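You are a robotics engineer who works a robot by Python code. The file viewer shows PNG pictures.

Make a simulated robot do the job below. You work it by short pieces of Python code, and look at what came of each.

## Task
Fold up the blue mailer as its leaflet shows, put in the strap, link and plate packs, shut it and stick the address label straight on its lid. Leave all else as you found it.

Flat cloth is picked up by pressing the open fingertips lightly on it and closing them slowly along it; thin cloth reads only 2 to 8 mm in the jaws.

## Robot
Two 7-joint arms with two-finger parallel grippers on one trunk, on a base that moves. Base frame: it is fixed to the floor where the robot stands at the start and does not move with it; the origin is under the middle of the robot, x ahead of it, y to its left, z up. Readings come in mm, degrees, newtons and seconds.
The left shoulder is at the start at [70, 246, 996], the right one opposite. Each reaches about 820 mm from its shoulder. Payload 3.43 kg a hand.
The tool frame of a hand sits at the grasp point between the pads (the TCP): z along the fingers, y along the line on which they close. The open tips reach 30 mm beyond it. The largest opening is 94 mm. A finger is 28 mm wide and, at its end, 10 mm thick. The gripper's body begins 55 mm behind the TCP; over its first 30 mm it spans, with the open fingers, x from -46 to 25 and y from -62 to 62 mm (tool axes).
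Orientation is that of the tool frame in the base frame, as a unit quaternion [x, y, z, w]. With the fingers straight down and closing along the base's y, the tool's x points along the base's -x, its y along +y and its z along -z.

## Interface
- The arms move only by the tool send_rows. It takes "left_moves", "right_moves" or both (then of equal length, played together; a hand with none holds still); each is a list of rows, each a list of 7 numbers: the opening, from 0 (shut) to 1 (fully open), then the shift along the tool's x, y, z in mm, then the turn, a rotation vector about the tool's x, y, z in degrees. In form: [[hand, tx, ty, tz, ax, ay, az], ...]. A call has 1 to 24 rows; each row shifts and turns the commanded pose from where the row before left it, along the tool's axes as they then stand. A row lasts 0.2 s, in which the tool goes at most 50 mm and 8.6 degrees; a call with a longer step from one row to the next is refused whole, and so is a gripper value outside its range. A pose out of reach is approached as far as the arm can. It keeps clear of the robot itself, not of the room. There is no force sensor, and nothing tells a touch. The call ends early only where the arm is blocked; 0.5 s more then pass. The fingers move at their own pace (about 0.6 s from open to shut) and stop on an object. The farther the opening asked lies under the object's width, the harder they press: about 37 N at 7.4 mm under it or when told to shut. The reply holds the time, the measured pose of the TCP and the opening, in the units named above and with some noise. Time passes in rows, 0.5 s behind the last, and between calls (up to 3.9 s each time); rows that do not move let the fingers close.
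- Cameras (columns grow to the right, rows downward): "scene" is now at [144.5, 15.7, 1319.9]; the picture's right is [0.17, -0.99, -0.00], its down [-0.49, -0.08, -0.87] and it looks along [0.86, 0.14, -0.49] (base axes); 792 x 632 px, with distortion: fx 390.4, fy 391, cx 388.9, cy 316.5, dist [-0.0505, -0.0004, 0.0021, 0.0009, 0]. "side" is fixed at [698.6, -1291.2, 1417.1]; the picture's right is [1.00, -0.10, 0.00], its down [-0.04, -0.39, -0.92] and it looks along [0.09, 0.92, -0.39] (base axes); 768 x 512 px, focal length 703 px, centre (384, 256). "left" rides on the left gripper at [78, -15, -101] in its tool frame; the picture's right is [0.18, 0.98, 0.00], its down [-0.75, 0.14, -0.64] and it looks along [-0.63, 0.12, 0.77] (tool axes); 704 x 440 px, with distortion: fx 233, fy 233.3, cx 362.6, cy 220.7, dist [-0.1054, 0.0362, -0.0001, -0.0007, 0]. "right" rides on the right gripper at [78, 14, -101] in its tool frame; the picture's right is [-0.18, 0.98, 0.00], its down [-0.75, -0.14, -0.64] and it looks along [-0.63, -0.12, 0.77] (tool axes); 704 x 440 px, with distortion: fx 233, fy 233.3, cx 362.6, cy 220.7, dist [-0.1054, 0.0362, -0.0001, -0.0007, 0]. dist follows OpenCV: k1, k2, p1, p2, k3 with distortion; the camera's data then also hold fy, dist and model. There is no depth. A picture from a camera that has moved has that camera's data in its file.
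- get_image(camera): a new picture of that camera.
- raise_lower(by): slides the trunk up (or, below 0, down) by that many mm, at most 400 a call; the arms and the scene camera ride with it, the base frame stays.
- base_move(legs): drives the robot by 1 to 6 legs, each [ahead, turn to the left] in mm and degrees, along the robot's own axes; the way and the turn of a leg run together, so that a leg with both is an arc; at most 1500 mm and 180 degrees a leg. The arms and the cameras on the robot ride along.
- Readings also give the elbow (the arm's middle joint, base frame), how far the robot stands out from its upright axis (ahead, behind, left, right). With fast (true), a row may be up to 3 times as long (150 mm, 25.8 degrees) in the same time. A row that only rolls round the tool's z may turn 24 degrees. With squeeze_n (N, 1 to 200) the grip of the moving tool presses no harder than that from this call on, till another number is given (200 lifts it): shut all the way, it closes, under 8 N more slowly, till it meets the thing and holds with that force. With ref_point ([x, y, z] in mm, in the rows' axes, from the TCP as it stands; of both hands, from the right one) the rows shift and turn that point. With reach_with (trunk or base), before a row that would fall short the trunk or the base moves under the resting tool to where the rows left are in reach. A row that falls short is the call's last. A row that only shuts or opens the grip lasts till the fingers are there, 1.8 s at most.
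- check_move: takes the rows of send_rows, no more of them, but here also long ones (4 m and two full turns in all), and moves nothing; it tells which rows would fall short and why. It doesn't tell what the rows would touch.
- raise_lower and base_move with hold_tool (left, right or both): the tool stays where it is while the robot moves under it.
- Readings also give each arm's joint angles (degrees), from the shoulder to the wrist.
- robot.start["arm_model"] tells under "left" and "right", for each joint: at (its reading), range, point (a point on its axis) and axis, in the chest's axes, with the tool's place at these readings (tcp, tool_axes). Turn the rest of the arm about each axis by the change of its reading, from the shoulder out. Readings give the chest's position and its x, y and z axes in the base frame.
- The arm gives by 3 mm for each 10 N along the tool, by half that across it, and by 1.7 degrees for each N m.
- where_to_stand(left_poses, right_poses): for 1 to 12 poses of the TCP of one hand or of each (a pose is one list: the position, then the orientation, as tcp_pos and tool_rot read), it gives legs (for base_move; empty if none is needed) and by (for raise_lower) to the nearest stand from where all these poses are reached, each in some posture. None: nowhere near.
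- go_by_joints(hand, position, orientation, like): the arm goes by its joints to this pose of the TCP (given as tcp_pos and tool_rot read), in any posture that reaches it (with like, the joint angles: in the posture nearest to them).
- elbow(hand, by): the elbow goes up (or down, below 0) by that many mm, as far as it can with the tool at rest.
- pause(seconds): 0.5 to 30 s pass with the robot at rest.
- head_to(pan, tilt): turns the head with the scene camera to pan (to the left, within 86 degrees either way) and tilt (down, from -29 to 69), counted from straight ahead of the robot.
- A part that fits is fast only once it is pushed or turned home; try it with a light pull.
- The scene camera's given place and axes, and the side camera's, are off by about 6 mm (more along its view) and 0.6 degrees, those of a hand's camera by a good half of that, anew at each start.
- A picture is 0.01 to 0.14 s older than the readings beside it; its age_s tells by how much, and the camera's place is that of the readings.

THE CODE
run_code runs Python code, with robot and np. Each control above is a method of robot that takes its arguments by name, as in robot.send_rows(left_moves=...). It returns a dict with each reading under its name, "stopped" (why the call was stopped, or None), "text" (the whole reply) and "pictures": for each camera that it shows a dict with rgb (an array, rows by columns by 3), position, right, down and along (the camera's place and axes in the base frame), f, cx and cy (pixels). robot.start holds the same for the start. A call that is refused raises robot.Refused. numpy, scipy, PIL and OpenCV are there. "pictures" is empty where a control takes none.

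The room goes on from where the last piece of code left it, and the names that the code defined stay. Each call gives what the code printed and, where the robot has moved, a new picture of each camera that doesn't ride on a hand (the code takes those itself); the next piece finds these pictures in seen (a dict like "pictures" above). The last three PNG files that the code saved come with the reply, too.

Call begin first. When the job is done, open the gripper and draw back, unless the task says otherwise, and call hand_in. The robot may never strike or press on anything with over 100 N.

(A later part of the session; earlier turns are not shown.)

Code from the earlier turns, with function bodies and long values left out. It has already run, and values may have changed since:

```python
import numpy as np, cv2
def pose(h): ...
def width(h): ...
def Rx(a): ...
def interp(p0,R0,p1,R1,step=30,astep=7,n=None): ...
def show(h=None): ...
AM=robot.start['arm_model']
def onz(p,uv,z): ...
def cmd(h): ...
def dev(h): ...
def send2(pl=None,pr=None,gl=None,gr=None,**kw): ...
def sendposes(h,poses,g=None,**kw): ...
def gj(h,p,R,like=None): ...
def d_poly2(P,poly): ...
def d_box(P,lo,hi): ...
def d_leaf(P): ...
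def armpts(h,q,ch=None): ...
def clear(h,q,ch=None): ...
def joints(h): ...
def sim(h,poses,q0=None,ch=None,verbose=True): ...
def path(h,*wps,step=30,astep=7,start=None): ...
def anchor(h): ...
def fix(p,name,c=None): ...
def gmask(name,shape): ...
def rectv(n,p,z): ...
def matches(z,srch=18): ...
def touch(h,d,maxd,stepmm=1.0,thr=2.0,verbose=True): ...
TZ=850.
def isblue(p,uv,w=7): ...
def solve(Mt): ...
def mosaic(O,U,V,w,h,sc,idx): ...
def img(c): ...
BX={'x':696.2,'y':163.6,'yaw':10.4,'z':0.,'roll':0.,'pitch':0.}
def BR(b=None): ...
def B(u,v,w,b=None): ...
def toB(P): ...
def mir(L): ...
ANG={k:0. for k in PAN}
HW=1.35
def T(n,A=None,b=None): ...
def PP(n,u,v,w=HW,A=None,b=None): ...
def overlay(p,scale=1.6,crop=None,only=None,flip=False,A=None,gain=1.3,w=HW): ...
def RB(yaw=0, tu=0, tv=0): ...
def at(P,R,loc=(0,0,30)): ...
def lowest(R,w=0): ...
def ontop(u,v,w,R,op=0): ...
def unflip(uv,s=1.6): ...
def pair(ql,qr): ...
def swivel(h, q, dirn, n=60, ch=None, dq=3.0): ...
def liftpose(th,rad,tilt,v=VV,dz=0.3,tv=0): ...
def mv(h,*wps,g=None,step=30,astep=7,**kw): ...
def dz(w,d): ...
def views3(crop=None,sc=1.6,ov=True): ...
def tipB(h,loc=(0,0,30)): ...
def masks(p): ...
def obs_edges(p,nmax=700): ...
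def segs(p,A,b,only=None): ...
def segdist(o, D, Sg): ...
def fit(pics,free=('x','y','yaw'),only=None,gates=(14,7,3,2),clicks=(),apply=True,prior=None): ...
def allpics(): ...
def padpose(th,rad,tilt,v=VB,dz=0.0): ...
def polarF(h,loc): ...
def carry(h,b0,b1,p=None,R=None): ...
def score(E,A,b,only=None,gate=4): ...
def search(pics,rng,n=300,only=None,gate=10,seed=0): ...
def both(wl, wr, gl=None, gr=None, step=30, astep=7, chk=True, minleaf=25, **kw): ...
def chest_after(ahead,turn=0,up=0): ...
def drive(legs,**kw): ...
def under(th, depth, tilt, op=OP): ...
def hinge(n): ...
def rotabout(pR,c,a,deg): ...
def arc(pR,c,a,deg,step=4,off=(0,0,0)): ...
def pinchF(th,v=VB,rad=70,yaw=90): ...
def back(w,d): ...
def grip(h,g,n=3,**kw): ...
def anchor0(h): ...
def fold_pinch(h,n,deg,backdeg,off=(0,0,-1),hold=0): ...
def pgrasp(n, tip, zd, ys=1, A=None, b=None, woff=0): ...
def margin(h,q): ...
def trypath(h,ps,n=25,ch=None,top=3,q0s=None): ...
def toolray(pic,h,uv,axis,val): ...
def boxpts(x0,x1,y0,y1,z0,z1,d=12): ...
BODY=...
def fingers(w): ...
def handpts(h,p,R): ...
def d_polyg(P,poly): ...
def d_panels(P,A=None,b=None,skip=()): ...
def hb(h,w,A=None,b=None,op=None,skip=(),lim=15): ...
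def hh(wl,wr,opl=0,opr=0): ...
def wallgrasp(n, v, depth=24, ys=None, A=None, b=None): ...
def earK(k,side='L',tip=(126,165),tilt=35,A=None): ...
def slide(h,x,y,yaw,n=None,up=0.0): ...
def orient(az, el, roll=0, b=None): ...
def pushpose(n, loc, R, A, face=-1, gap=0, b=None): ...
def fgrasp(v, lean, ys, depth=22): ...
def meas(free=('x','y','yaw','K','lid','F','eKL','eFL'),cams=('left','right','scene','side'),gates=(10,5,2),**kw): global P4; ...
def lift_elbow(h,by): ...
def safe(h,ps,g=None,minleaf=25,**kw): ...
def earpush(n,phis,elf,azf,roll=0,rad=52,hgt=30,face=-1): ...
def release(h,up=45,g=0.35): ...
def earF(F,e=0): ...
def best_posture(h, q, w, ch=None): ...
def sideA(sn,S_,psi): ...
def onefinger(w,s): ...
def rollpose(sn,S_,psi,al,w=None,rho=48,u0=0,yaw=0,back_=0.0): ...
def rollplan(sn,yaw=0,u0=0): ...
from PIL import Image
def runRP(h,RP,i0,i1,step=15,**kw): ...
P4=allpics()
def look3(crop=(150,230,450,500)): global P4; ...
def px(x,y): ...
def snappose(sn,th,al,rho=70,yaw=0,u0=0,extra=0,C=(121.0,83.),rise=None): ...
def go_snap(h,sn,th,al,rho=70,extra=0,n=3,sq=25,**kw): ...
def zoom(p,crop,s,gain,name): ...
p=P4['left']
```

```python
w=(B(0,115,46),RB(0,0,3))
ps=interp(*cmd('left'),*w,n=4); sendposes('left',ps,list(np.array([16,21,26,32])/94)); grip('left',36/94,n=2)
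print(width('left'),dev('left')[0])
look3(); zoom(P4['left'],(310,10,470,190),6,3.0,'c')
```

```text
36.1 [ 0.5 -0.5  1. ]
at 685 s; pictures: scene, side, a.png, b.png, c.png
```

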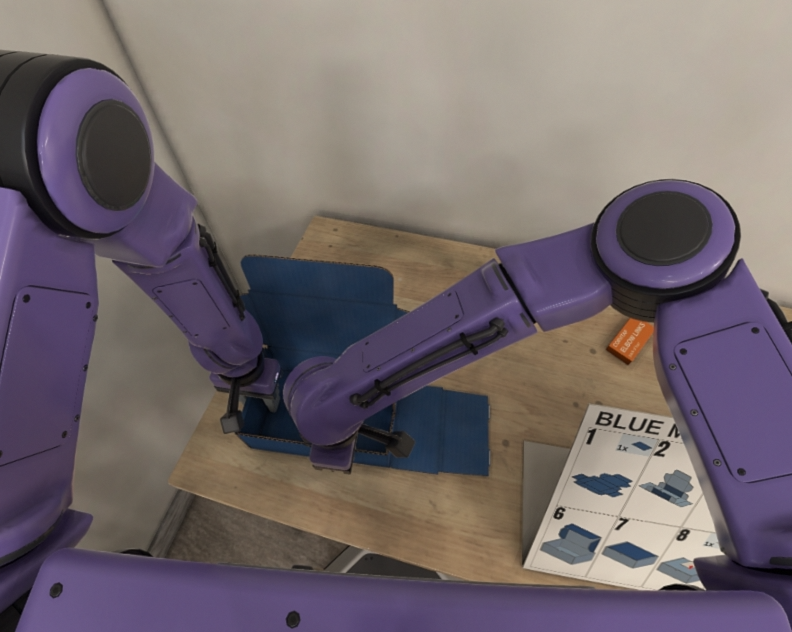

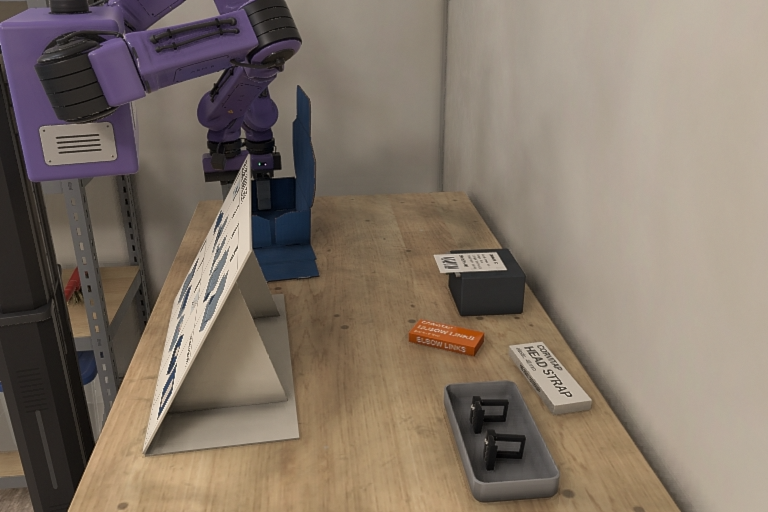

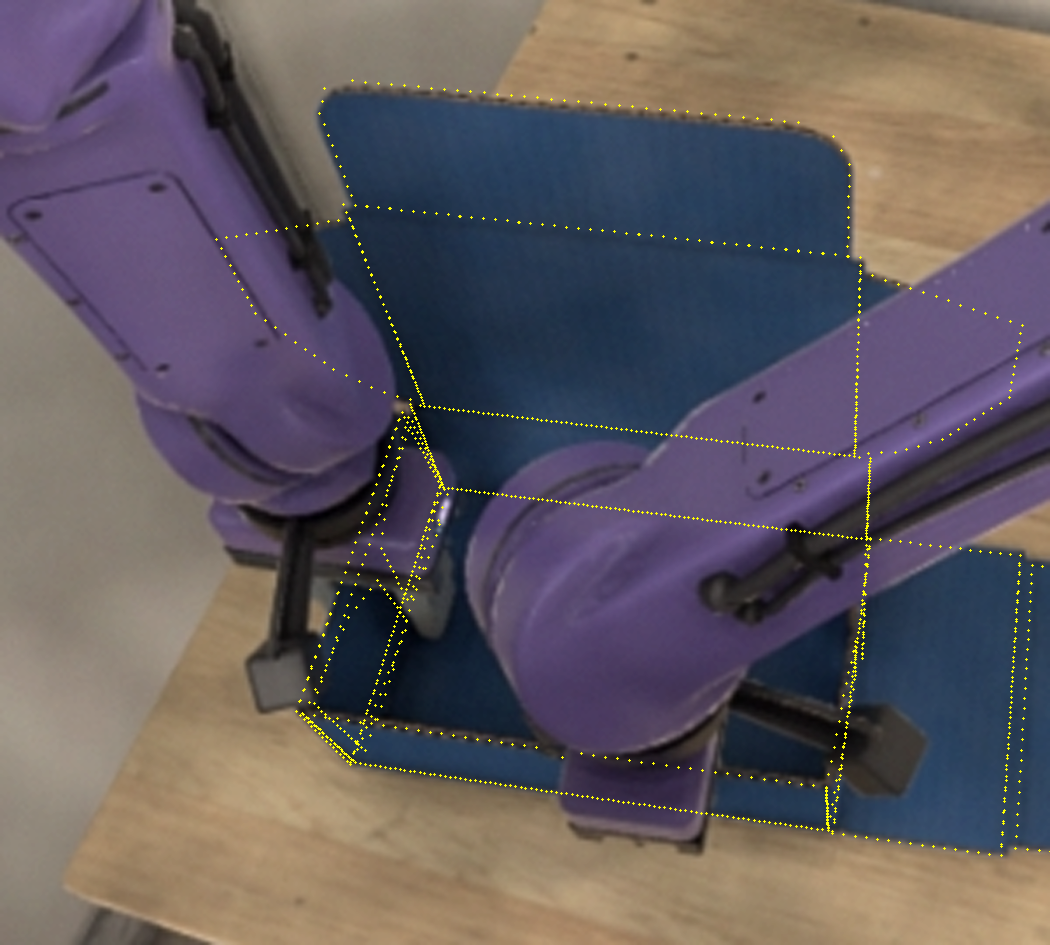

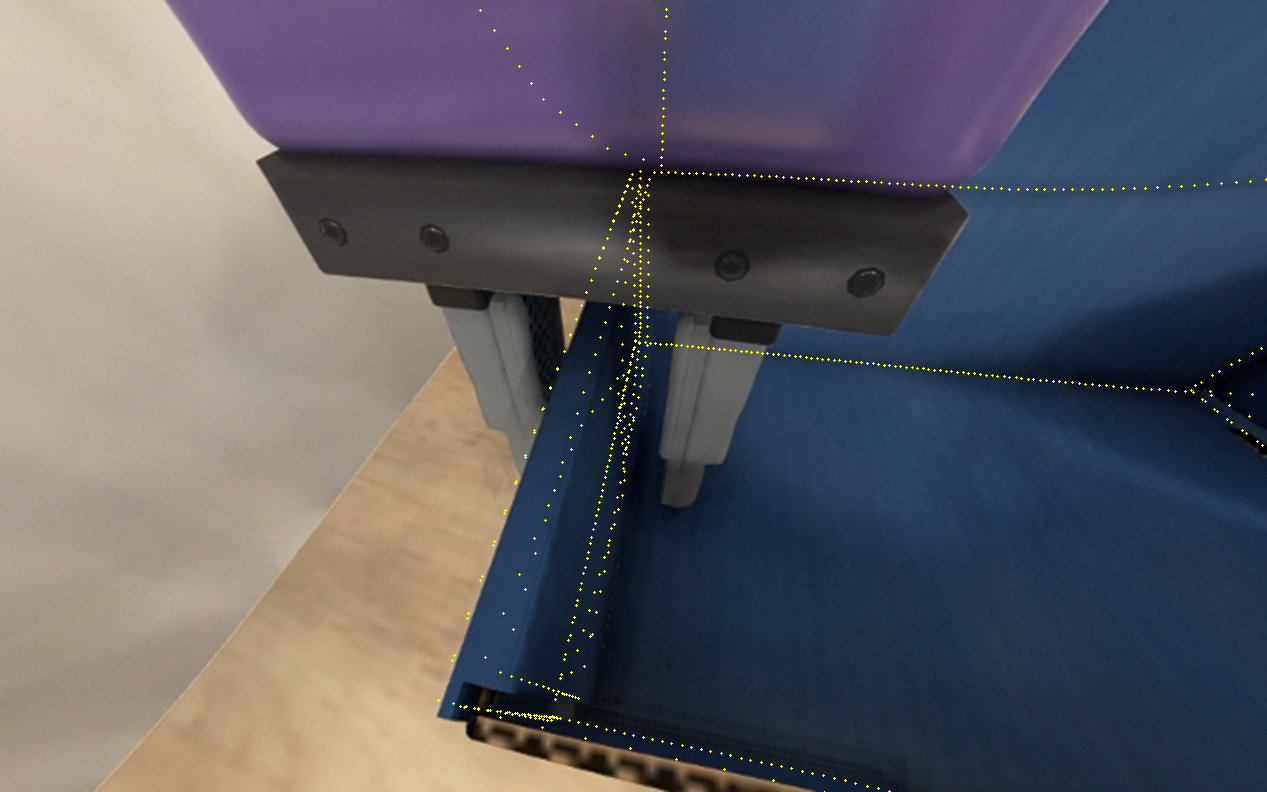

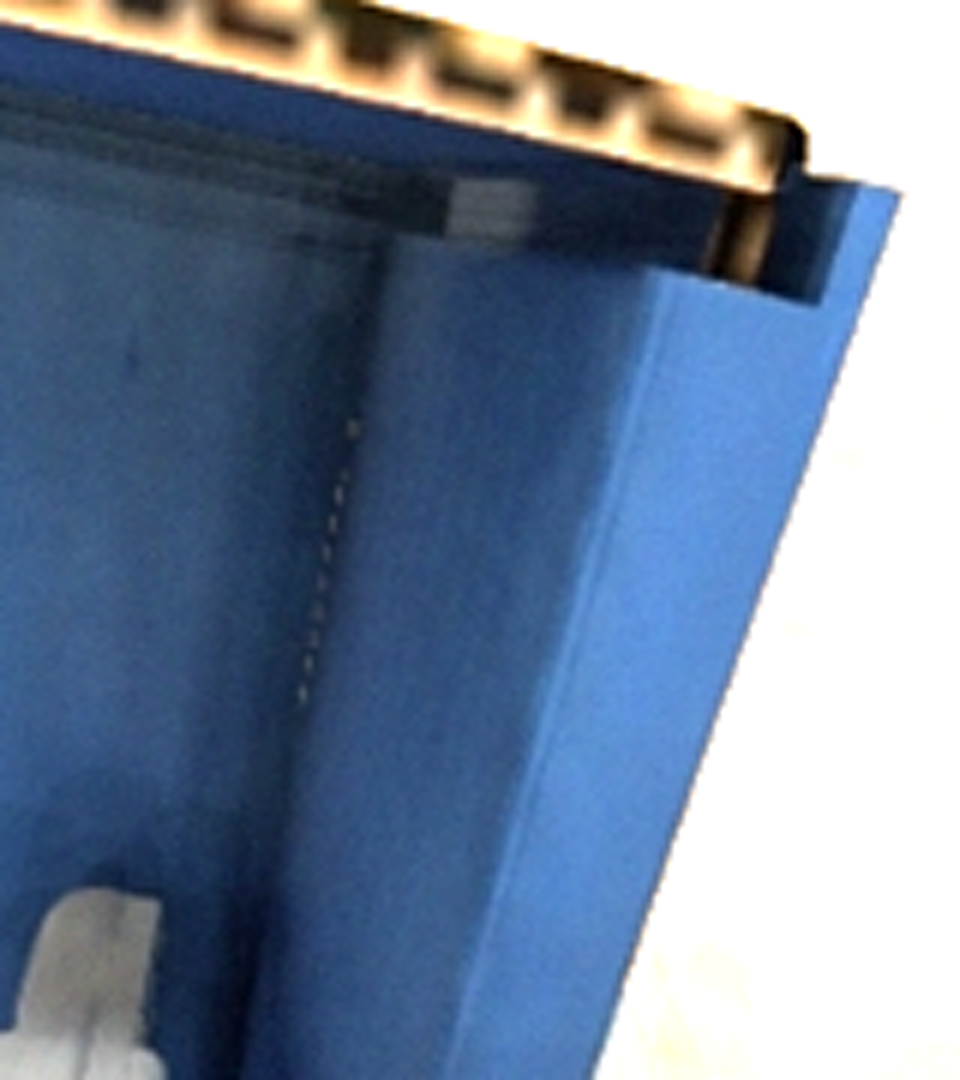

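```python
mv('left',(B(0,115,135),RB(0,0,0)),g=40/94)
mv('left',(B(-20,85,135),RB(0,0,0)),g=40/94)
P4=allpics(); show()
zoom(P4['side'],(240,165,310,225),14,3.0,'a'); zoom(P4['scene'],(225,350,305,460),9,3.0,'b'); zoom(P4['left'],(250,40,480,300),4,2.5,'c')
```

```text
left [559.3 292.3 984.2] z [-0.0, 0.0, -1.0] y [-0.14, 0.99, 0.0] w 39.9 J [150, -10, 2, 133, 32, -21, -17] elb [439.3, 235.7, 1484.0]
right [520.4 143.3 938.2] z [0.02, 0.0, -1.0] y [-0.99, -0.14, -0.02] w 2.5 J [104, -6, 61, 108, -67, -68, 42] elb [633.4, -118.0, 1306.1]
t 687.4 chest [249.8, -1.6, 1250.9] base [250.7, -1.6, 12.0]
at 687 s; pictures: scene, side, a.png, b.png, c.png
```

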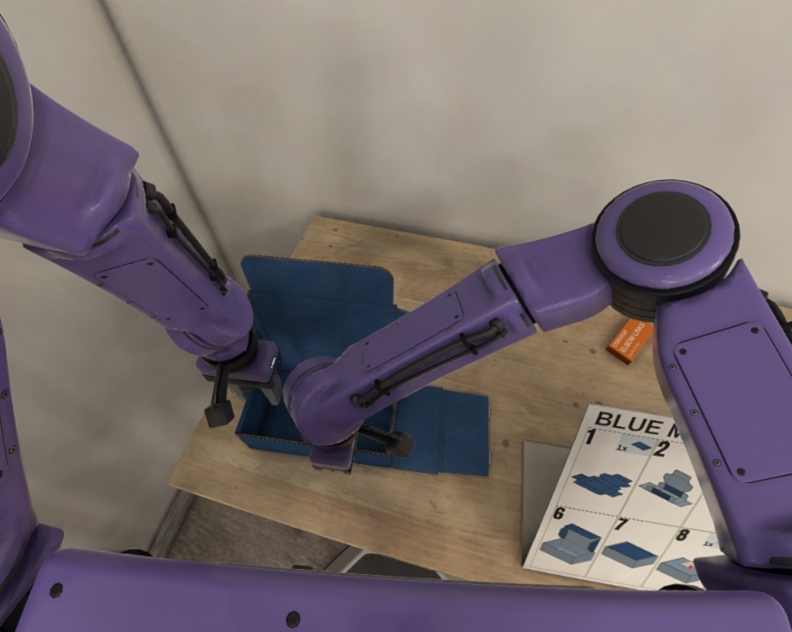

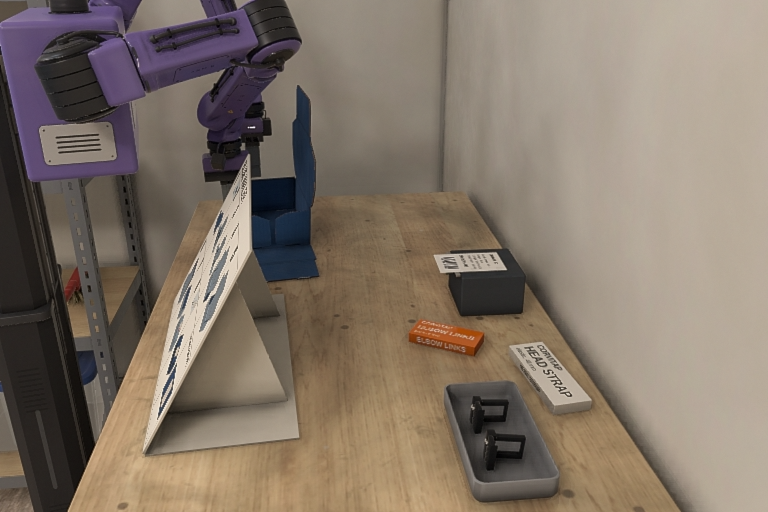

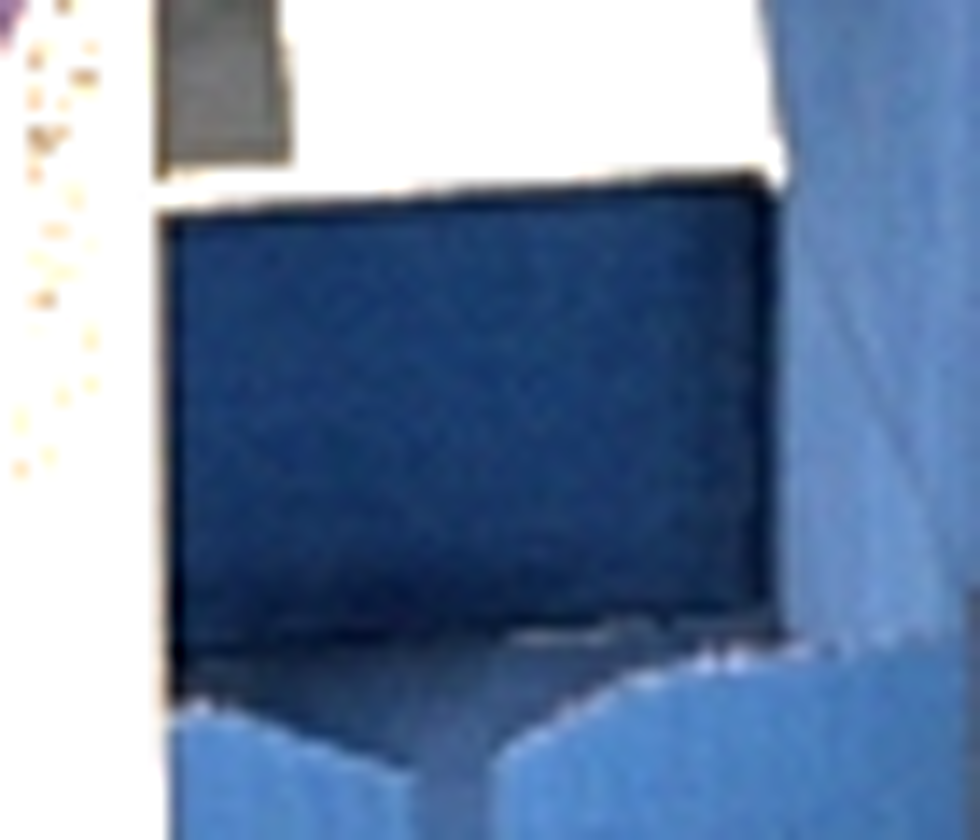

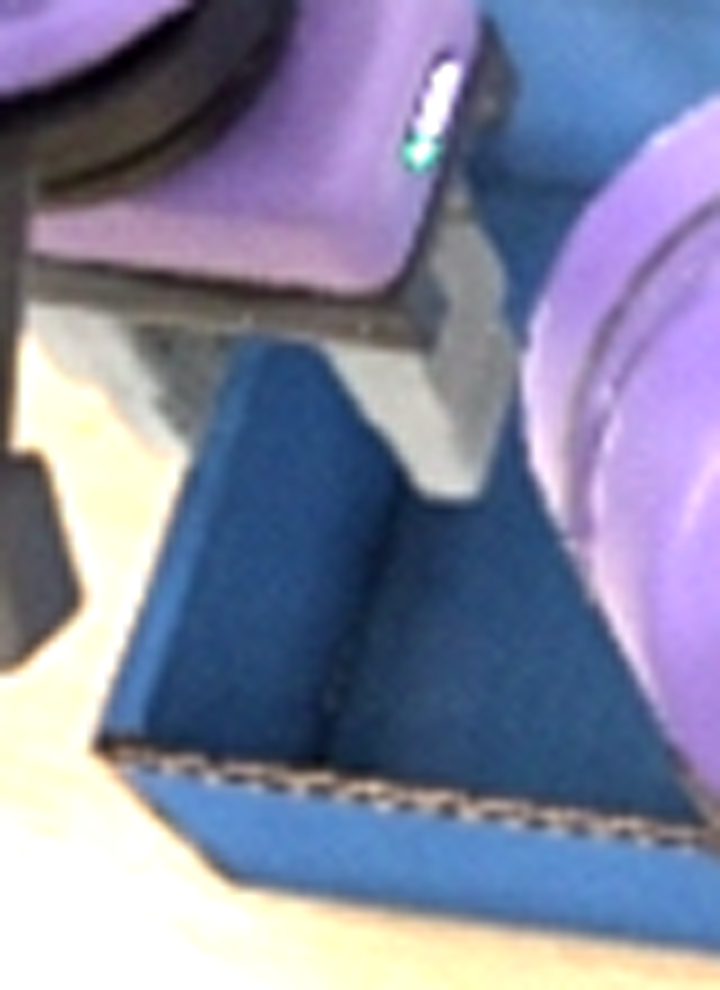

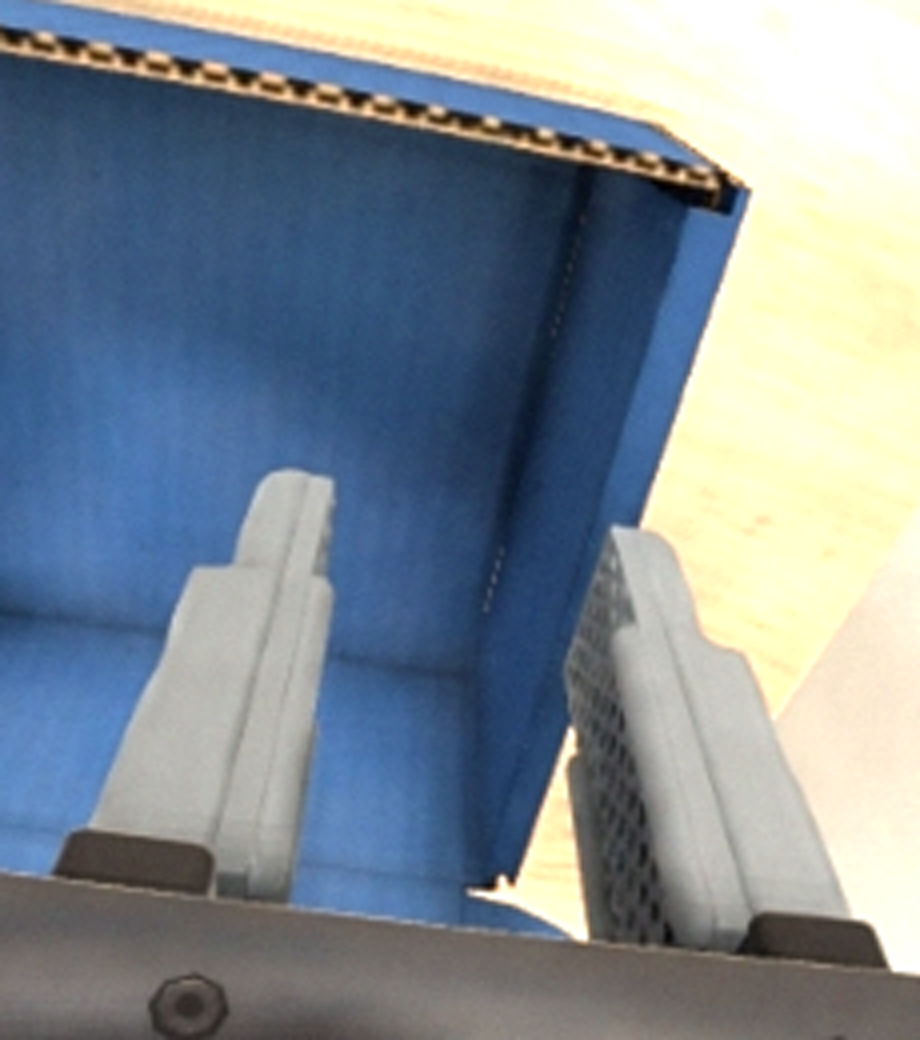

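```python
BX0=dict(BX); ANG.update(SL=90,spL=90,IL=90,eFL=90,eKL=90,K=87)
for (x,y,yaw) in [(600,290,0),(640,290,-15),(700,290,0),(740,290,0),(740,290,15),(700,280,-15),(780,280,10)]:
    BX.update(x=x,y=y,yaw=yaw)
    RPr=rollplan('R'); ps=[r[0] for r in RPr[2:]]
    pre=path('right',(B(-20,-200,220),RB(0,0,20)),dz(ps[0],60),ps[0])
    o=trypath('right',ps,n=12,top=2)
    ql,el,wl=sim('left',path('left',(B(-10,116,72),RB(0,0,0))),verbose=False)
    print((x,y,yaw),'L',round(el,1),np.round(ql).astype(int),{k:v for k,v in wl.items() if v<80})
    for s,q0,q1,W in o: print('    R',round(s),np.round(q0).astype(int),np.round(q1).astype(int),W)
BX.update(BX0)
```

```text
(600, 290, 0) L 0.0 [132   5 -11 116  21 -20 -34] {}
    R -26 [ 87  50  42 122  24  12 -59] [111 -16  48  89 105  53 -97] {'leaf': -52, 'table': 11}
    R -26 [ 107   20   15  122  128  -29 -118] [ 117  -22   42   89  120   47 -101] {'leaf': -52, 'table': 11}
(640, 290, -15) L 0.0 [127   3  -8 101  18 -30 -36] {}
    R -24 [ 56  59  68 130   0  36 -54] [ 84  -1  72  87  60  85 -88] {'leaf': -48, 'table': 11}
    R -24 [  44   60   80  130 -156  -38  134] [ 73   2  82  87 -77 -97 144] {'leaf': -48, 'table': 11}
(700, 290, 0) L 0.0 [123  -1 -10  94  26 -36 -23] {}
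    R 6 [ 85  48  51 105 -60 -15  40] [105 -15  42  71 -35 -59  93] {'leaf': 12, 'table': 11}
    R 1 [ 92  44  42 105 -35  -9  18] [111 -21  33  71 -20 -53  83] {'leaf': 26, 'table': 11}
(740, 290, 0) L 0.0 [118  -2 -10  83  28 -43 -18] {}
    R 7 [ 82  47  57  97 -48 -22  31] [101 -15  41  61 -31 -64  86] {'leaf': 16, 'table': 11}
    R 1 [ 98  34  32  97  23 -16 -28] [106 -21  30  61 -16 -58  78] {'leaf': 40, 'table': 11}
(740, 290, 15) L 0.0 [122  -4 -12  92  33 -38 -10] {}
    R 2 [ 77  33  64  66 -19 -52   9] [ 98 -17  39  51 -26 -68  66] {'leaf': 5, 'table': 11, 'disp': 7}
    R 2 [ 81  31  57  66 -11 -50   5] [100 -20  32  51 -17 -65  62] {'leaf': 16, 'table': 11, 'disp': 7}
(700, 280, -15) L 0.0 [120   0  -7  87  22 -40 -30] {}
    R -26 [ 60  60  71 124  20  28 -67] [ 86   1  70  79  66  82 -98] {'leaf': -51, 'table': 11}
    R -26 [ 51  61  81 124  24  31 -76] [  80    2   77   79   57   89 -101] {'leaf': -51, 'table': 11}
(780, 280, 10) L 0.0 [116  -5 -12  78  32 -46  -6] {}
    R 3 [ 81  33  57  66 -11 -48   5] [ 96 -19  31  43 -15 -69  63] {'leaf': 17, 'table': 11, 'disp': 4}
    R 2 [ 77  35  64  66 -19 -50  10] [ 94 -16  39  43 -25 -72  67] {'leaf': 5, 'table': 11, 'disp': 4}
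at 687 s; pictures: none, as the robot has not moved
```

```python
def tiltb(b,deg):
    # box b tipped about its left bottom edge so that the right side rises
    n=dict(b,roll=-deg); e0=B(0,121.7,0,b); e1=B(0,121.7,0,n); d=e0-e1
    n['x']+=d[0]; n['y']+=d[1]; n['z']+=d[2]; return n
def plan1(yawh=0,t0=36):
    out=[]
    for S_,tl in [(-1,8),(4,8),(10,6),(18,3),(26,0),(34,0),(42,0),(50,0),(58,0),(66,0),(74,0),(82,0),(90,0)]:
        b=tiltb(dict(BX),tl); A=sideA('R',S_,max(0,S_)*0.32)
        tu=np.interp(S_,[25,70],[t0,0]); tv=np.interp(S_,[0,60],[0,22]); R=RB(yawh,tu,tv)
        u=np.interp(S_,[25,70],[-62,0])
        w=pushpose('IR',(u,-255.),R,A,b=b); out.append((w,b,A))
    return out
for (x,y,yaw) in [(620,285,0),(660,285,0),(660,285,8),(700,285,0)]:
  for yh in (0,90):
    BX.update(x=x,y=y,yaw=yaw); P1=plan1(yh)
    ps=[r[0] for r in P1]
    o=trypath('right',ps,n=12,top=2)
    print((x,y,yaw),yh)
    for s,q0,q1,W in o: print('    R',round(s),np.round(q0).astype(int),np.round(q1).astype(int),W)
for w,b,A in P1: print(A['SR'],np.round(toB(w[0])),hb('right',w,A,b,op=0),round((fingers(0)@w[1].T+w[0])[:,2].min()-TZ),round((BODY['right']@w[1].T+w[0])[:,2].min()-TZ))
BX.update(BX0); print(joints('right'))
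```

```text
(620, 285, 0) 0
    R 1 [ 102  -12   44  126  -99  -94 -169] [ 146  -22   34  108 -151   21 -165] {'leaf': 60, 'table': 45}
    R 1 [ 102  -13   44  126  -99  -93 -169] [ 146  -22   34  108 -151   21 -165] {'leaf': 61, 'table': 45}
(620, 285, 0) 90
    R 6 [  93   -5   46  126 -101 -104   99] [104  14  67 108 -74 -54  29] {'leaf': 25, 'table': 49}
    R 6 [  96   -7   45  126 -101 -101  100] [106  13  65 108 -73 -52  28] {'leaf': 34, 'table': 49}
(660, 285, 0) 0
    R -12 [ 87   9  51 124   4 108 -72] [  87   19   83  101   64   72 -104] {'leaf': -24, 'table': 45}
    R -20 [ 82  12  54 124  -1 112 -78] [  82   19   88  101   58   77 -106] {'leaf': -41, 'table': 45}
(660, 285, 0) 90
    R 10 [  98   -2   44  124 -105  -94   92] [108  13  62 102 -65 -49  18] {'leaf': 26, 'table': 49}
    R 8 [  96    0   45  124 -105  -97   91] [106  14  64 102 -67 -52  19] {'leaf': 17, 'table': 49}
(660, 285, 8) 0
    R 6 [104   1  39 125  18  81 -55] [ 109   11   60   96  101   48 -116] {'leaf': 11, 'table': 45}
    R 0 [ 101    5   41  125 -116  -85  169] [111  10  58  96 -52 -46  87] {'leaf': -1, 'table': 46}
(660, 285, 8) 90
    R 1 [ 117  -17   32  125   29   65 -123] [139 -22  26  97  42 -33 -73] {'leaf': 13, 'table': 49}
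    R 0 [ 100    5   41  125 -117  -86   79] [112  10  57  97 -51 -46  -3] {'leaf': -1, 'table': 49}
(700, 285, 0) 0
    R 0 [ 96   6  46 121  16  93 -64] [  97   16   72   94   81   60 -109] {'leaf': 0, 'table': 45}
    R -3 [ 94   8  48 121  13  95 -67] [  95   17   74   94   78   63 -109] {'leaf': -6, 'table': 45}
(700, 285, 0) 90
    R 8 [ 100    2   43  121 -108  -88   84] [107  12  61  95 -58 -50   8] {'leaf': 15, 'table': 49}
    R 2 [  96    5   45  121 -109  -92   82] [105  14  64  95 -61 -53  10] {'leaf': 3, 'table': 49}
-1 [ -80. -257.   34.] {'f:IR': 2} 4 50
4 [ -80. -260.   47.] {'f:IR': 2} 16 62
10 [ -80. -263.   50.] {'f:IR': 2} 19 64
18 [ -80. -265.   54.] {'f:IR': 2} 22 67
26 [ -78. -265.   57.] {'f:IR': 3} 25 70
34 [ -64. -258.   84.] {'f:IR': 2} 50 103
42 [ -50. -242.  110.] {'f:IR': 0} 76 135
50 [ -36. -221.  132.] {'f:IR': 0} 97 162
58 [ -22. -202.  146.] {'f:IR': 0} 112 181
66 [  -7. -183.  156.] {'f:IR': 0} 122 195
74 [   0. -161.  162.] {'f:IR': 0} 129 203
82 [   0. -139.  164.] {'f:IR': 0} 131 206
90 [   0. -116.  163.] {'f:IR': 0} 130 204
[103.8  -5.6  61.1 107.7 -67.2 -67.9  41.5]
at 687 s; pictures: none, as the robot has not moved
```

```python
def rollplan2(sn,alm=20):
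    out=[]
    for S_ in (56,62,68,76,83,90): out.append(rollpose(sn,S_,S_*0.32,alm,56))
    for psi in (38,47,56,64): out.append(rollpose(sn,90,psi,np.interp(psi,[30,64],[alm,27]),56))
    for psi in (72,81,90,99,108,117,126,135,144): out.append(rollpose(sn,90,psi,np.interp(psi,[90,150],[27,0]),None))
    return out
def plan1(t0=-34):
    out=[]
    for S_,tl in [(-1,9),(4,9),(10,6),(18,3),(26,0),(33,0),(40,0),(48,0),(56,0)]:
        b=tiltb(dict(BX),tl); A=sideA('R',S_,max(0,S_)*0.32)
        tu=np.interp(S_,[15,50],[t0,0]); tv=np.interp(S_,[0,40],[8,20]); R=RB(0,tu,tv)
        u=np.interp(S_,[15,45],[60,0])
        w=pushpose('IR',(u,-258.),R,A,b=b); out.append((w,b,A))
    return out
for (x,y,yaw) in [(600,285,0),(630,285,0),(660,285,0),(630,280,8),(660,280,8),(630,285,-6)]:
    BX.update(x=x,y=y,yaw=yaw); P1=plan1(); R2=rollplan2('R')
    ps=[r[0] for r in P1]+[r[0] for r in R2]+[snappose('R',3,-8)[0]]
    o=trypath('right',ps,n=14,top=2)
    print((x,y,yaw))
    for s,q0,q1,W in o: print('    R',round(s),np.round(q0).astype(int),np.round(q1).astype(int),W)
for w,b,A in P1: print(A['SR'],np.round(toB(w[0])),hb('right',w,A,b,op=0),round((fingers(0)@w[1].T+w[0])[:,2].min()-TZ),round((BODY['right']@w[1].T+w[0])[:,2].min()-TZ))
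BX.update(BX0); print(AM['right']['range'])
```

```text
(600, 285, 0)
    R 7 [  90   21   55   80  112   78 -154] [ 102  -16   51   82   94   69 -101] {'leaf': 43, 'table': 58}
    R 4 [ 90  21  54  80 -23 -78  70] [105 -19  47  82 -44 -65 114] {'leaf': 48, 'table': 58}
(630, 285, 0)
    R 7 [  89   18   54   72  113   83 -161] [ 101  -16   49   78   96   70 -107] {'leaf': 44, 'table': 58}
    R 6 [ 88  19  55  72 -20 -84  68] [103 -17  47  78 -43 -68 110] {'leaf': 42, 'table': 58}
(660, 285, 0)
    R 7 [ 86  15  56  62 -16 -89  66] [101 -16  46  72 -41 -69 105] {'leaf': 35, 'table': 58}
    R 4 [  88   15   53   62  114   88 -167] [ 100  -15   48   72   98   71 -113] {'leaf': 39, 'table': 58}
(630, 280, 8)
    R 8 [ 84  11  58  55 -16 -98  63] [101 -15  48  77 -46 -69 102] {'leaf': 25, 'table': 58}
    R 1 [ 91   5  41  55  -1 -92  54] [108 -22  40  77 -35 -61  94] {'leaf': 48, 'table': 58}
(660, 280, 8)
    R 6 [  81    5   59   40  -12 -106   61] [100 -15  47  71 -44 -71  97] {'leaf': 11, 'table': 58}
    R 1 [  86    0   40   40    6 -101   53] [106 -22  37  71 -31 -63  89] {'leaf': 28, 'table': 58}
(630, 285, -6)
    R 8 [  89   24   55   83  113   75 -149] [ 101  -15   50   79   95   70 -100] {'leaf': 41, 'table': 58}
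    R 4 [ 91  23  53  83 -23 -74  72] [105 -19  45  79 -40 -65 114] {'leaf': 49, 'table': 58}
-1 [  77. -263.   37.] {'f:IR': 2} 3 58
4 [  77. -266.   52.] {'f:IR': 2} 18 73
10 [  77. -270.   50.] {'f:IR': 2} 16 70
18 [  69. -276.   46.] {'f:IR': 0} 12 69
26 [  50. -274.   57.] {'f:IR': 2} 23 84
33 [  33. -262.   86.] {'f:IR': 0} 52 115
40 [  15. -248.  110.] {'f:IR': 1} 77 141
48 [   1. -228.  131.] {'f:IR': 0} 99 165
56 [   0. -206.  147.] {'f:IR': 0} 115 182
[[-66.0, 170.0], [-23.0, 147.0], [-147.0, 147.0], [2.0, 144.0], [-164.0, 164.0], [-164.0, 164.0], [-172.0, 172.0]]
at 687 s; pictures: none, as the robot has not moved
```

```python
P4=allpics(); fit([P4[c] for c in ('left','right','scene')],free=('x','y','yaw','F','K','lid','SL'),gates=(5,3,2))
wv=toB(PP('spL',0,204,1.35)) if False else None
c=T('spL'); top_c=toB(c[0]@np.array([0,204.15,HW])+c[1]); print(top_c)
gl=(B(-12,top_c[1]-0.2,70),RB(0,0,0)); print(hb('left',gl,op=30))
mv('left',dz(gl,60),gl,g=32/94,step=20)
print(grip('left',0.0,n=4,squeeze_n=25),dev('left'))
release('right',60); show()
look3()
```

```text
fit {'x': (591.9, 0.1), 'y': (210.1, 0.1), 'yaw': (7.7, 0.0), 'F': (89.0, 0.1), 'K': (87.8, 0.1), 'lid': (-0.5, 0.2), 'SL': (91.4, 0.1)} n [(551, 700), (527, 700), (483, 700)] rms 0.79
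[  0.  115.   81.7]
{}
13.5 (array([-1.4, -0.1,  0.4]), array([-0. ,  0.1,  0.3]))
left [564.1 323.1 920.2] z [-0.0, -0.0, -1.0] y [-0.14, 0.99, 0.0] w 13.5 J [135, -3, -2, 126, 27, -11, -24] elb [490.4, 285.7, 1438.9]
right [519.1 142.8 996.3] z [0.02, 0.0, -1.0] y [-0.99, -0.14, -0.02] w 32.8 J [110, -2, 67, 111, -59, -73, 41] elb [630.1, -136.2, 1338.5]
t 694.1 chest [249.6, -1.4, 1251.3] base [250.7, -1.6, 12.0]
at 694 s; pictures: scene, side, a.png, b.png
```

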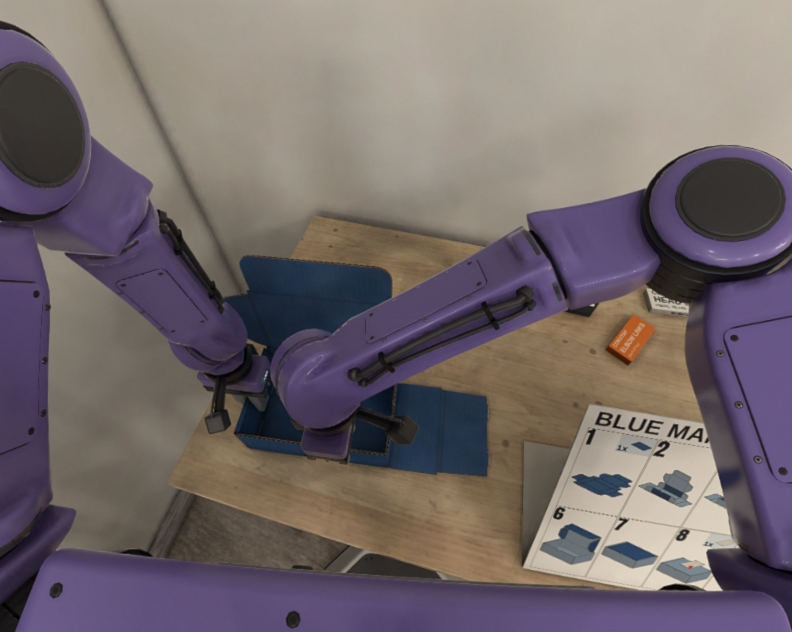

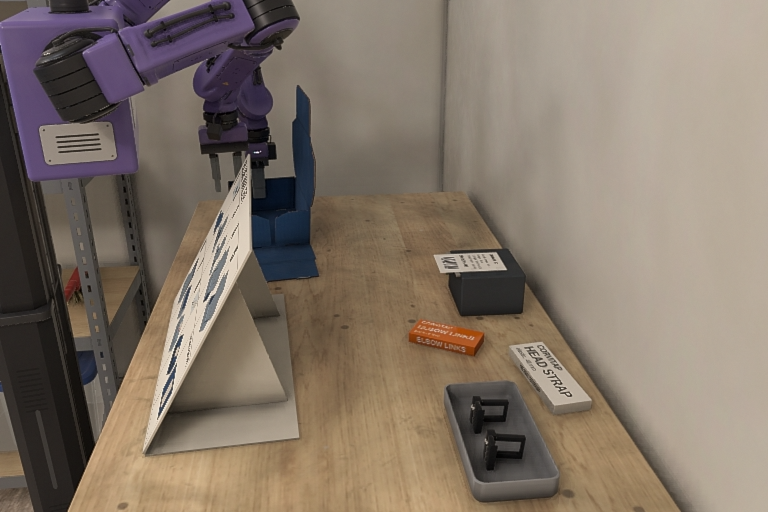

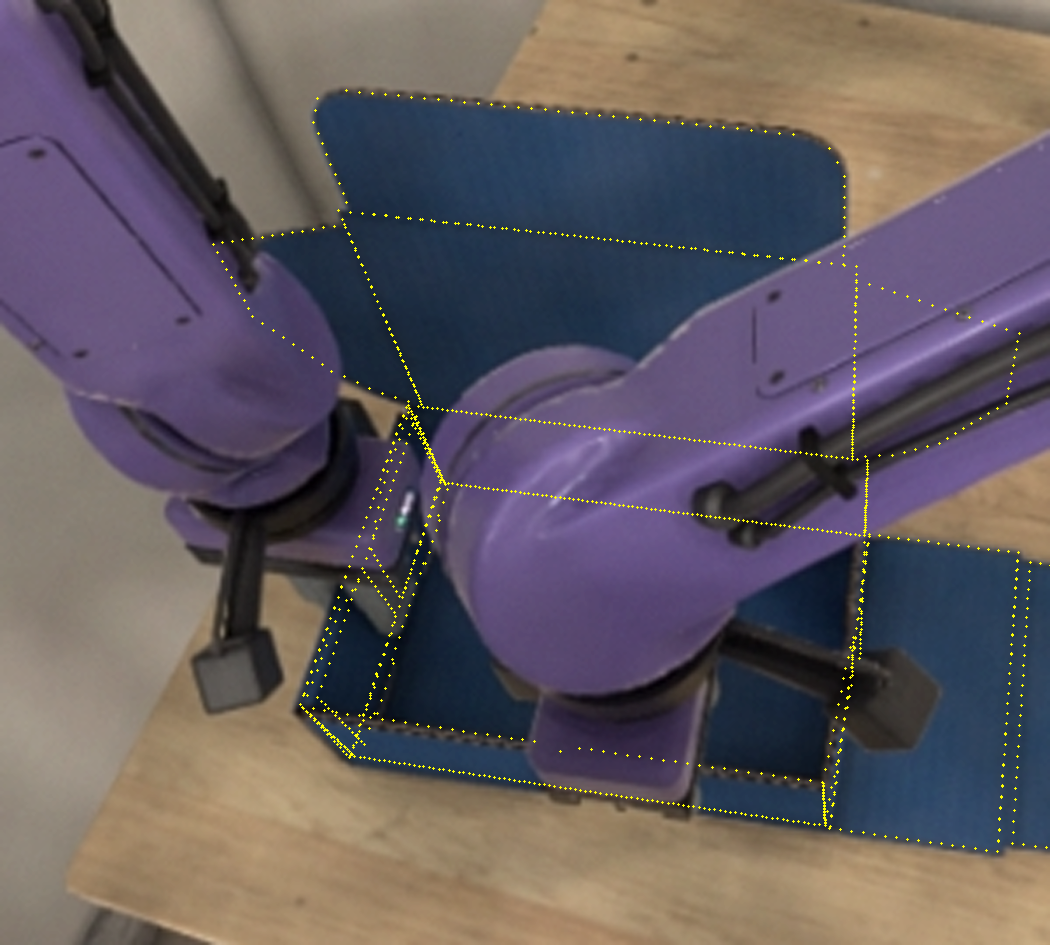

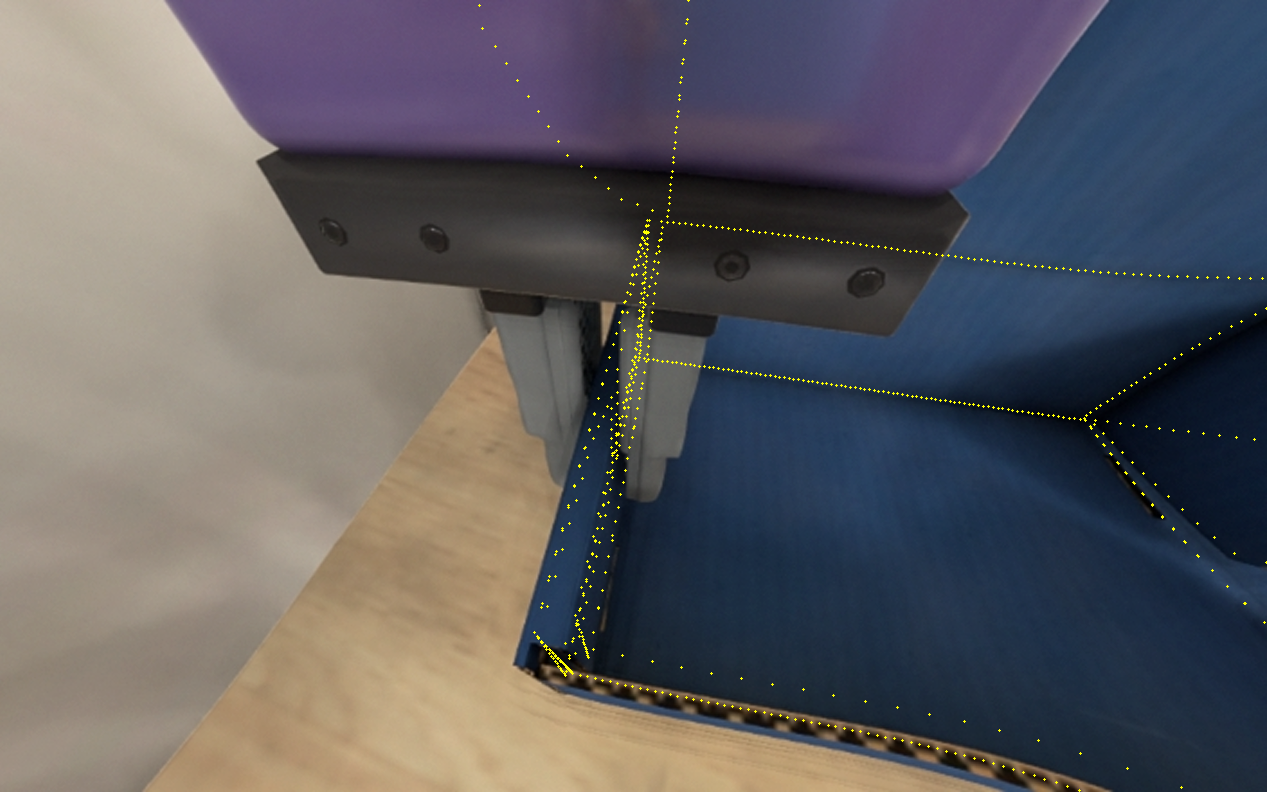

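```python
ps=path('right',(B(-50,-130,175),None),(B(-10,-200,175),RB(0,0,10)))
print([hb('right',w,op=30) for w in ps[::3]], sim('right',ps))
safe('right',ps,g=0.3)
slide('left',620,283,0,up=0.5); show()
meas(free=('x','y','yaw','F','K','lid','SL'),cams=('left','right','scene'))
Image.fromarray(overlay(P4['scene'],3,crop=(100,200,520,520))).save('a.png')
Image.fromarray(overlay(P4['right'],1.8,flip=True)).save('b.png')
```

```text
sim right err 0.2 q [128, 30, 48, 130, -60, -53, 101] {'leaf': 79}
[{}, {}, {}, {}, {}, {}] (array([127.8,  29.5,  48.3, 129.7, -60.1, -52.6, 101. ]), np.float64(0.19153785316043678), {'leaf': 79, 'shelf': 392, 'wallL': 607, 'wallB': 398, 'table': 210, 'disp': 286})
left [606.5 397.4 921.3] z [-0.01, 0.0, -1.0] y [0.0, 1.0, -0.0] w 13.5 J [131, 4, -10, 113, 21, -22, -30] elb [495.3, 327.4, 1416.3]
right [ 609.7   11.4 1024.6] z [-0.02, 0.17, -0.99] y [-0.13, 0.98, 0.17] w 27.9 J [128, 29, 48, 130, -60, -52, 101] elb [609.7, -300.0, 1398.3]
t 699.9 chest [249.9, -1.1, 1251.6] base [250.7, -1.6, 12.0]
fit {'x': (615.9, 0.0), 'y': (282.8, 0.1), 'yaw': (-0.1, 0.0), 'F': (91.0, 0.0), 'K': (86.2, 0.2), 'lid': (0.8, 0.3), 'SL': (90.8, 0.1)} n [(669, 700), (689, 700), (450, 700)] rms 0.6
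at 700 s; pictures: scene, side, a.png, b.png
```

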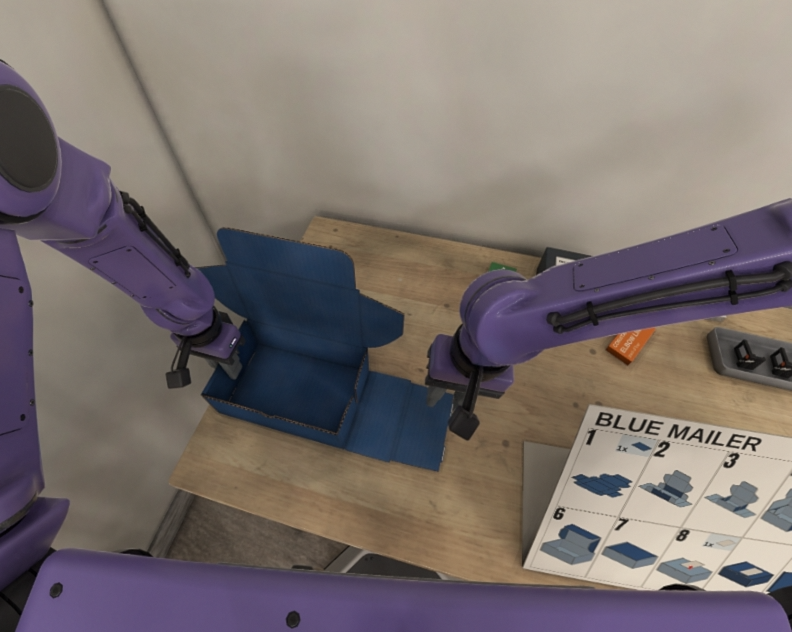

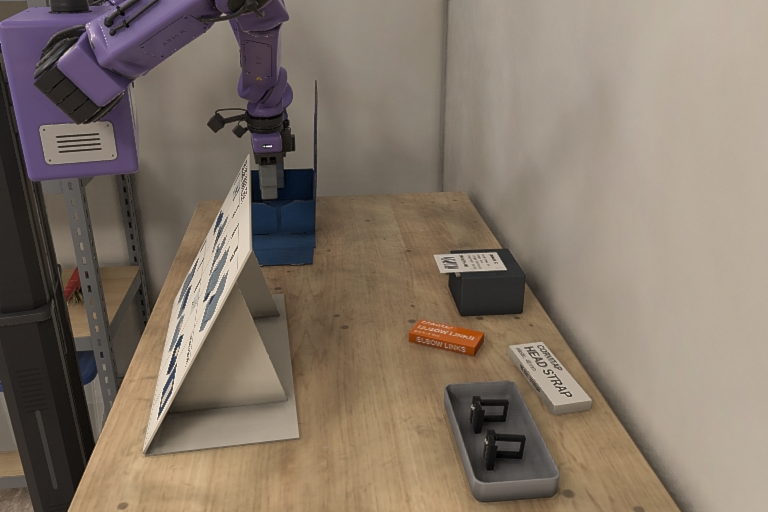

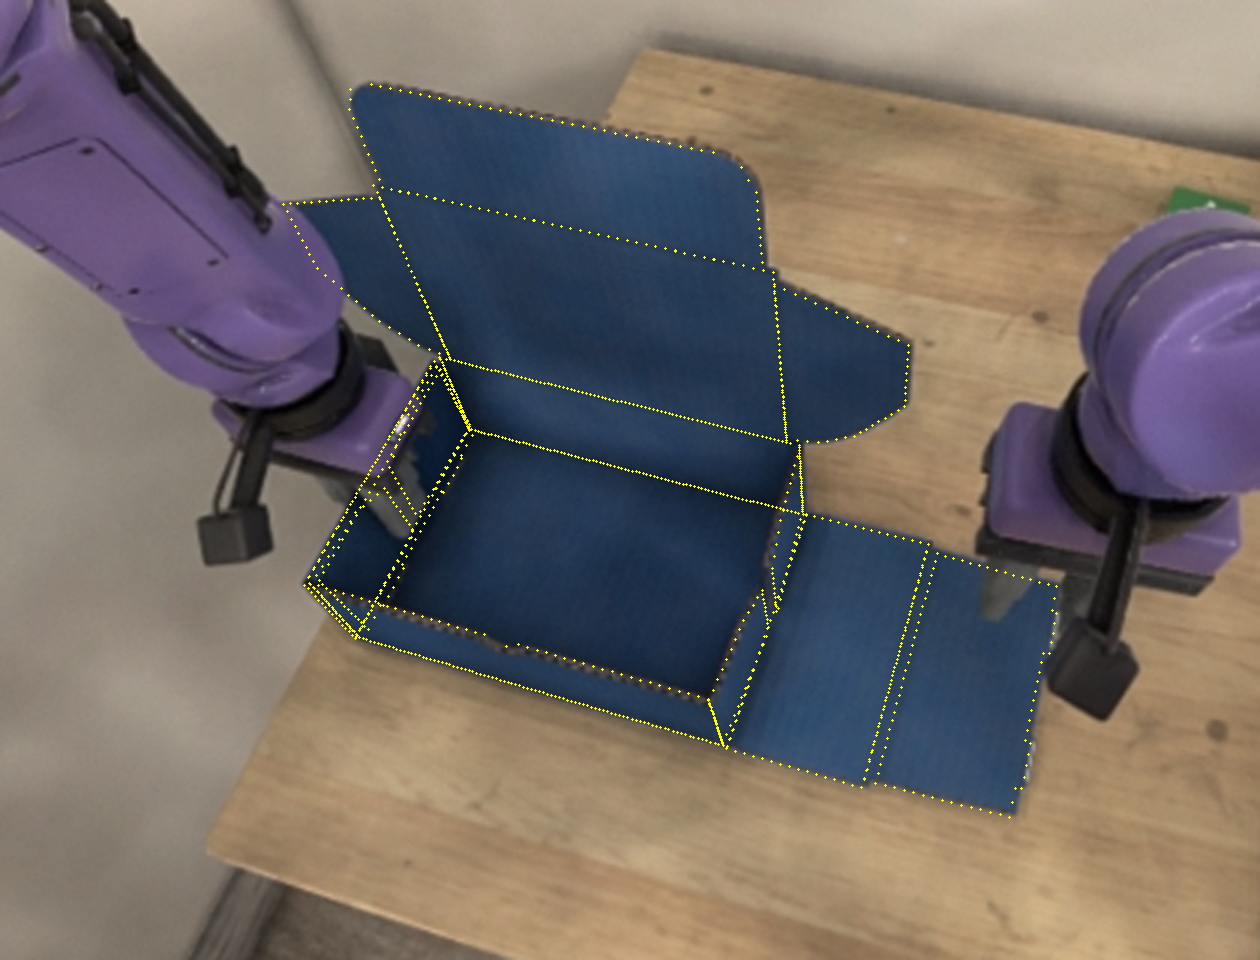

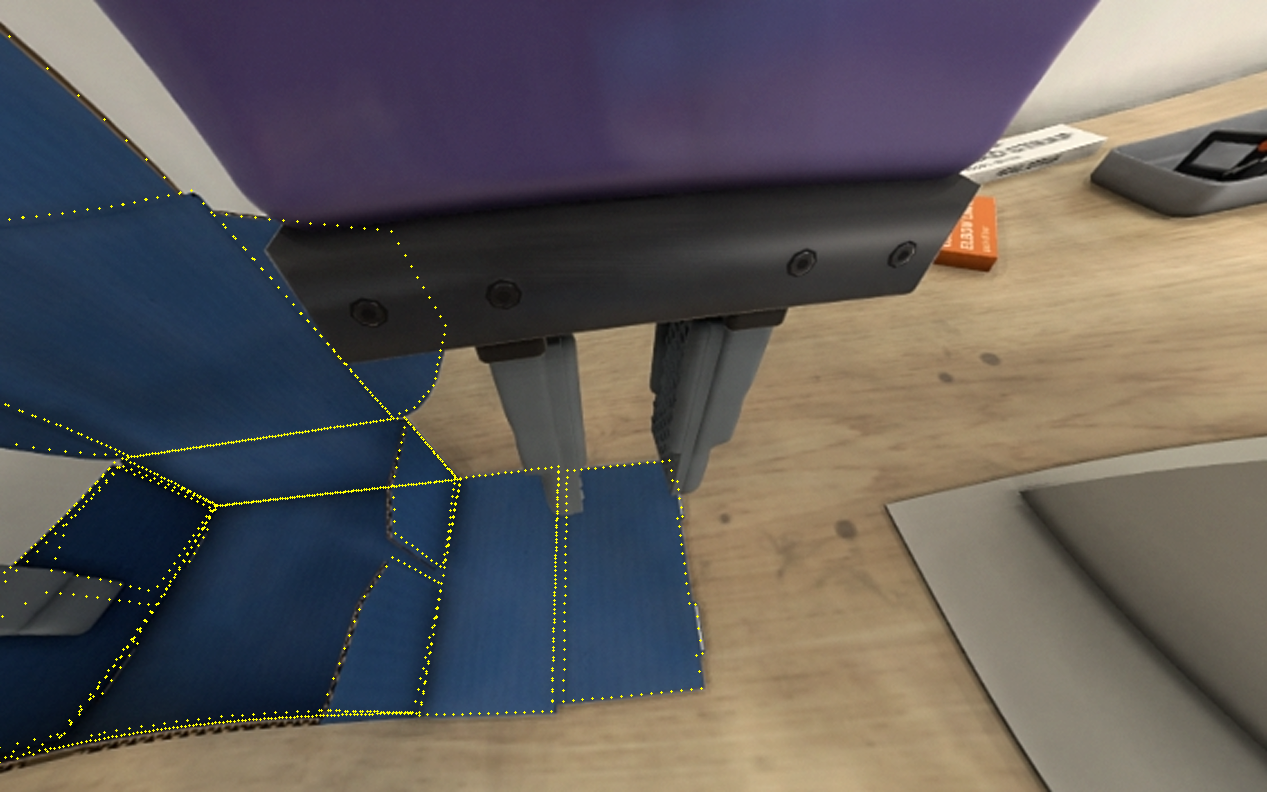

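```python
R=RB(0,0,4)
ps=path('right',(B(2,-170,120),R),(B(2,-152,52),R),(B(2,-112,52),R),(B(2,-155,52),R),(B(0,-180,130),R),step=15)
print([hb('right',w,op=0) for w in ps[::3]], sim('right',ps))
grip('right',0,n=2); safe('right',ps,g=0)
P4=allpics(); fit([P4[c] for c in ('left','right','scene')],free=('x','y','yaw','F','K','lid','eFR','eKR'),gates=(8,4,2))
Image.fromarray(overlay(P4['scene'],3,crop=(100,200,520,520))).save('a.png')
Image.fromarray(overlay(P4['right'],1.8,flip=True)).save('b.png')
```

```text
sim right err 0.0 q [120, 5, 51, 110, -55, -53, 113] {}
[{}, {}, {}, {}, {}, {'f:eFR': 0, 'f:eKR': 1}, {}, {}, {}] (array([119.5,   4.7,  51.1, 109.7, -54.5, -53. , 113. ]), np.float64(0.004169858559419465), {'leaf': 94, 'shelf': 392, 'wallL': 564, 'wallB': 404, 'table': 103, 'disp': 288})
fit {'x': (615.9, 0.0), 'y': (283.1, 0.0), 'yaw': (0.3, 0.0), 'F': (91.0, 0.0), 'K': (82.9, 0.3), 'lid': (5.0, 0.4), 'eFR': (95.3, 0.2), 'eKR': (96.0, 0.2)} n [(675, 700), (574, 700), (476, 700)] rms 0.66
at 707 s; pictures: scene, side, a.png, b.png
```

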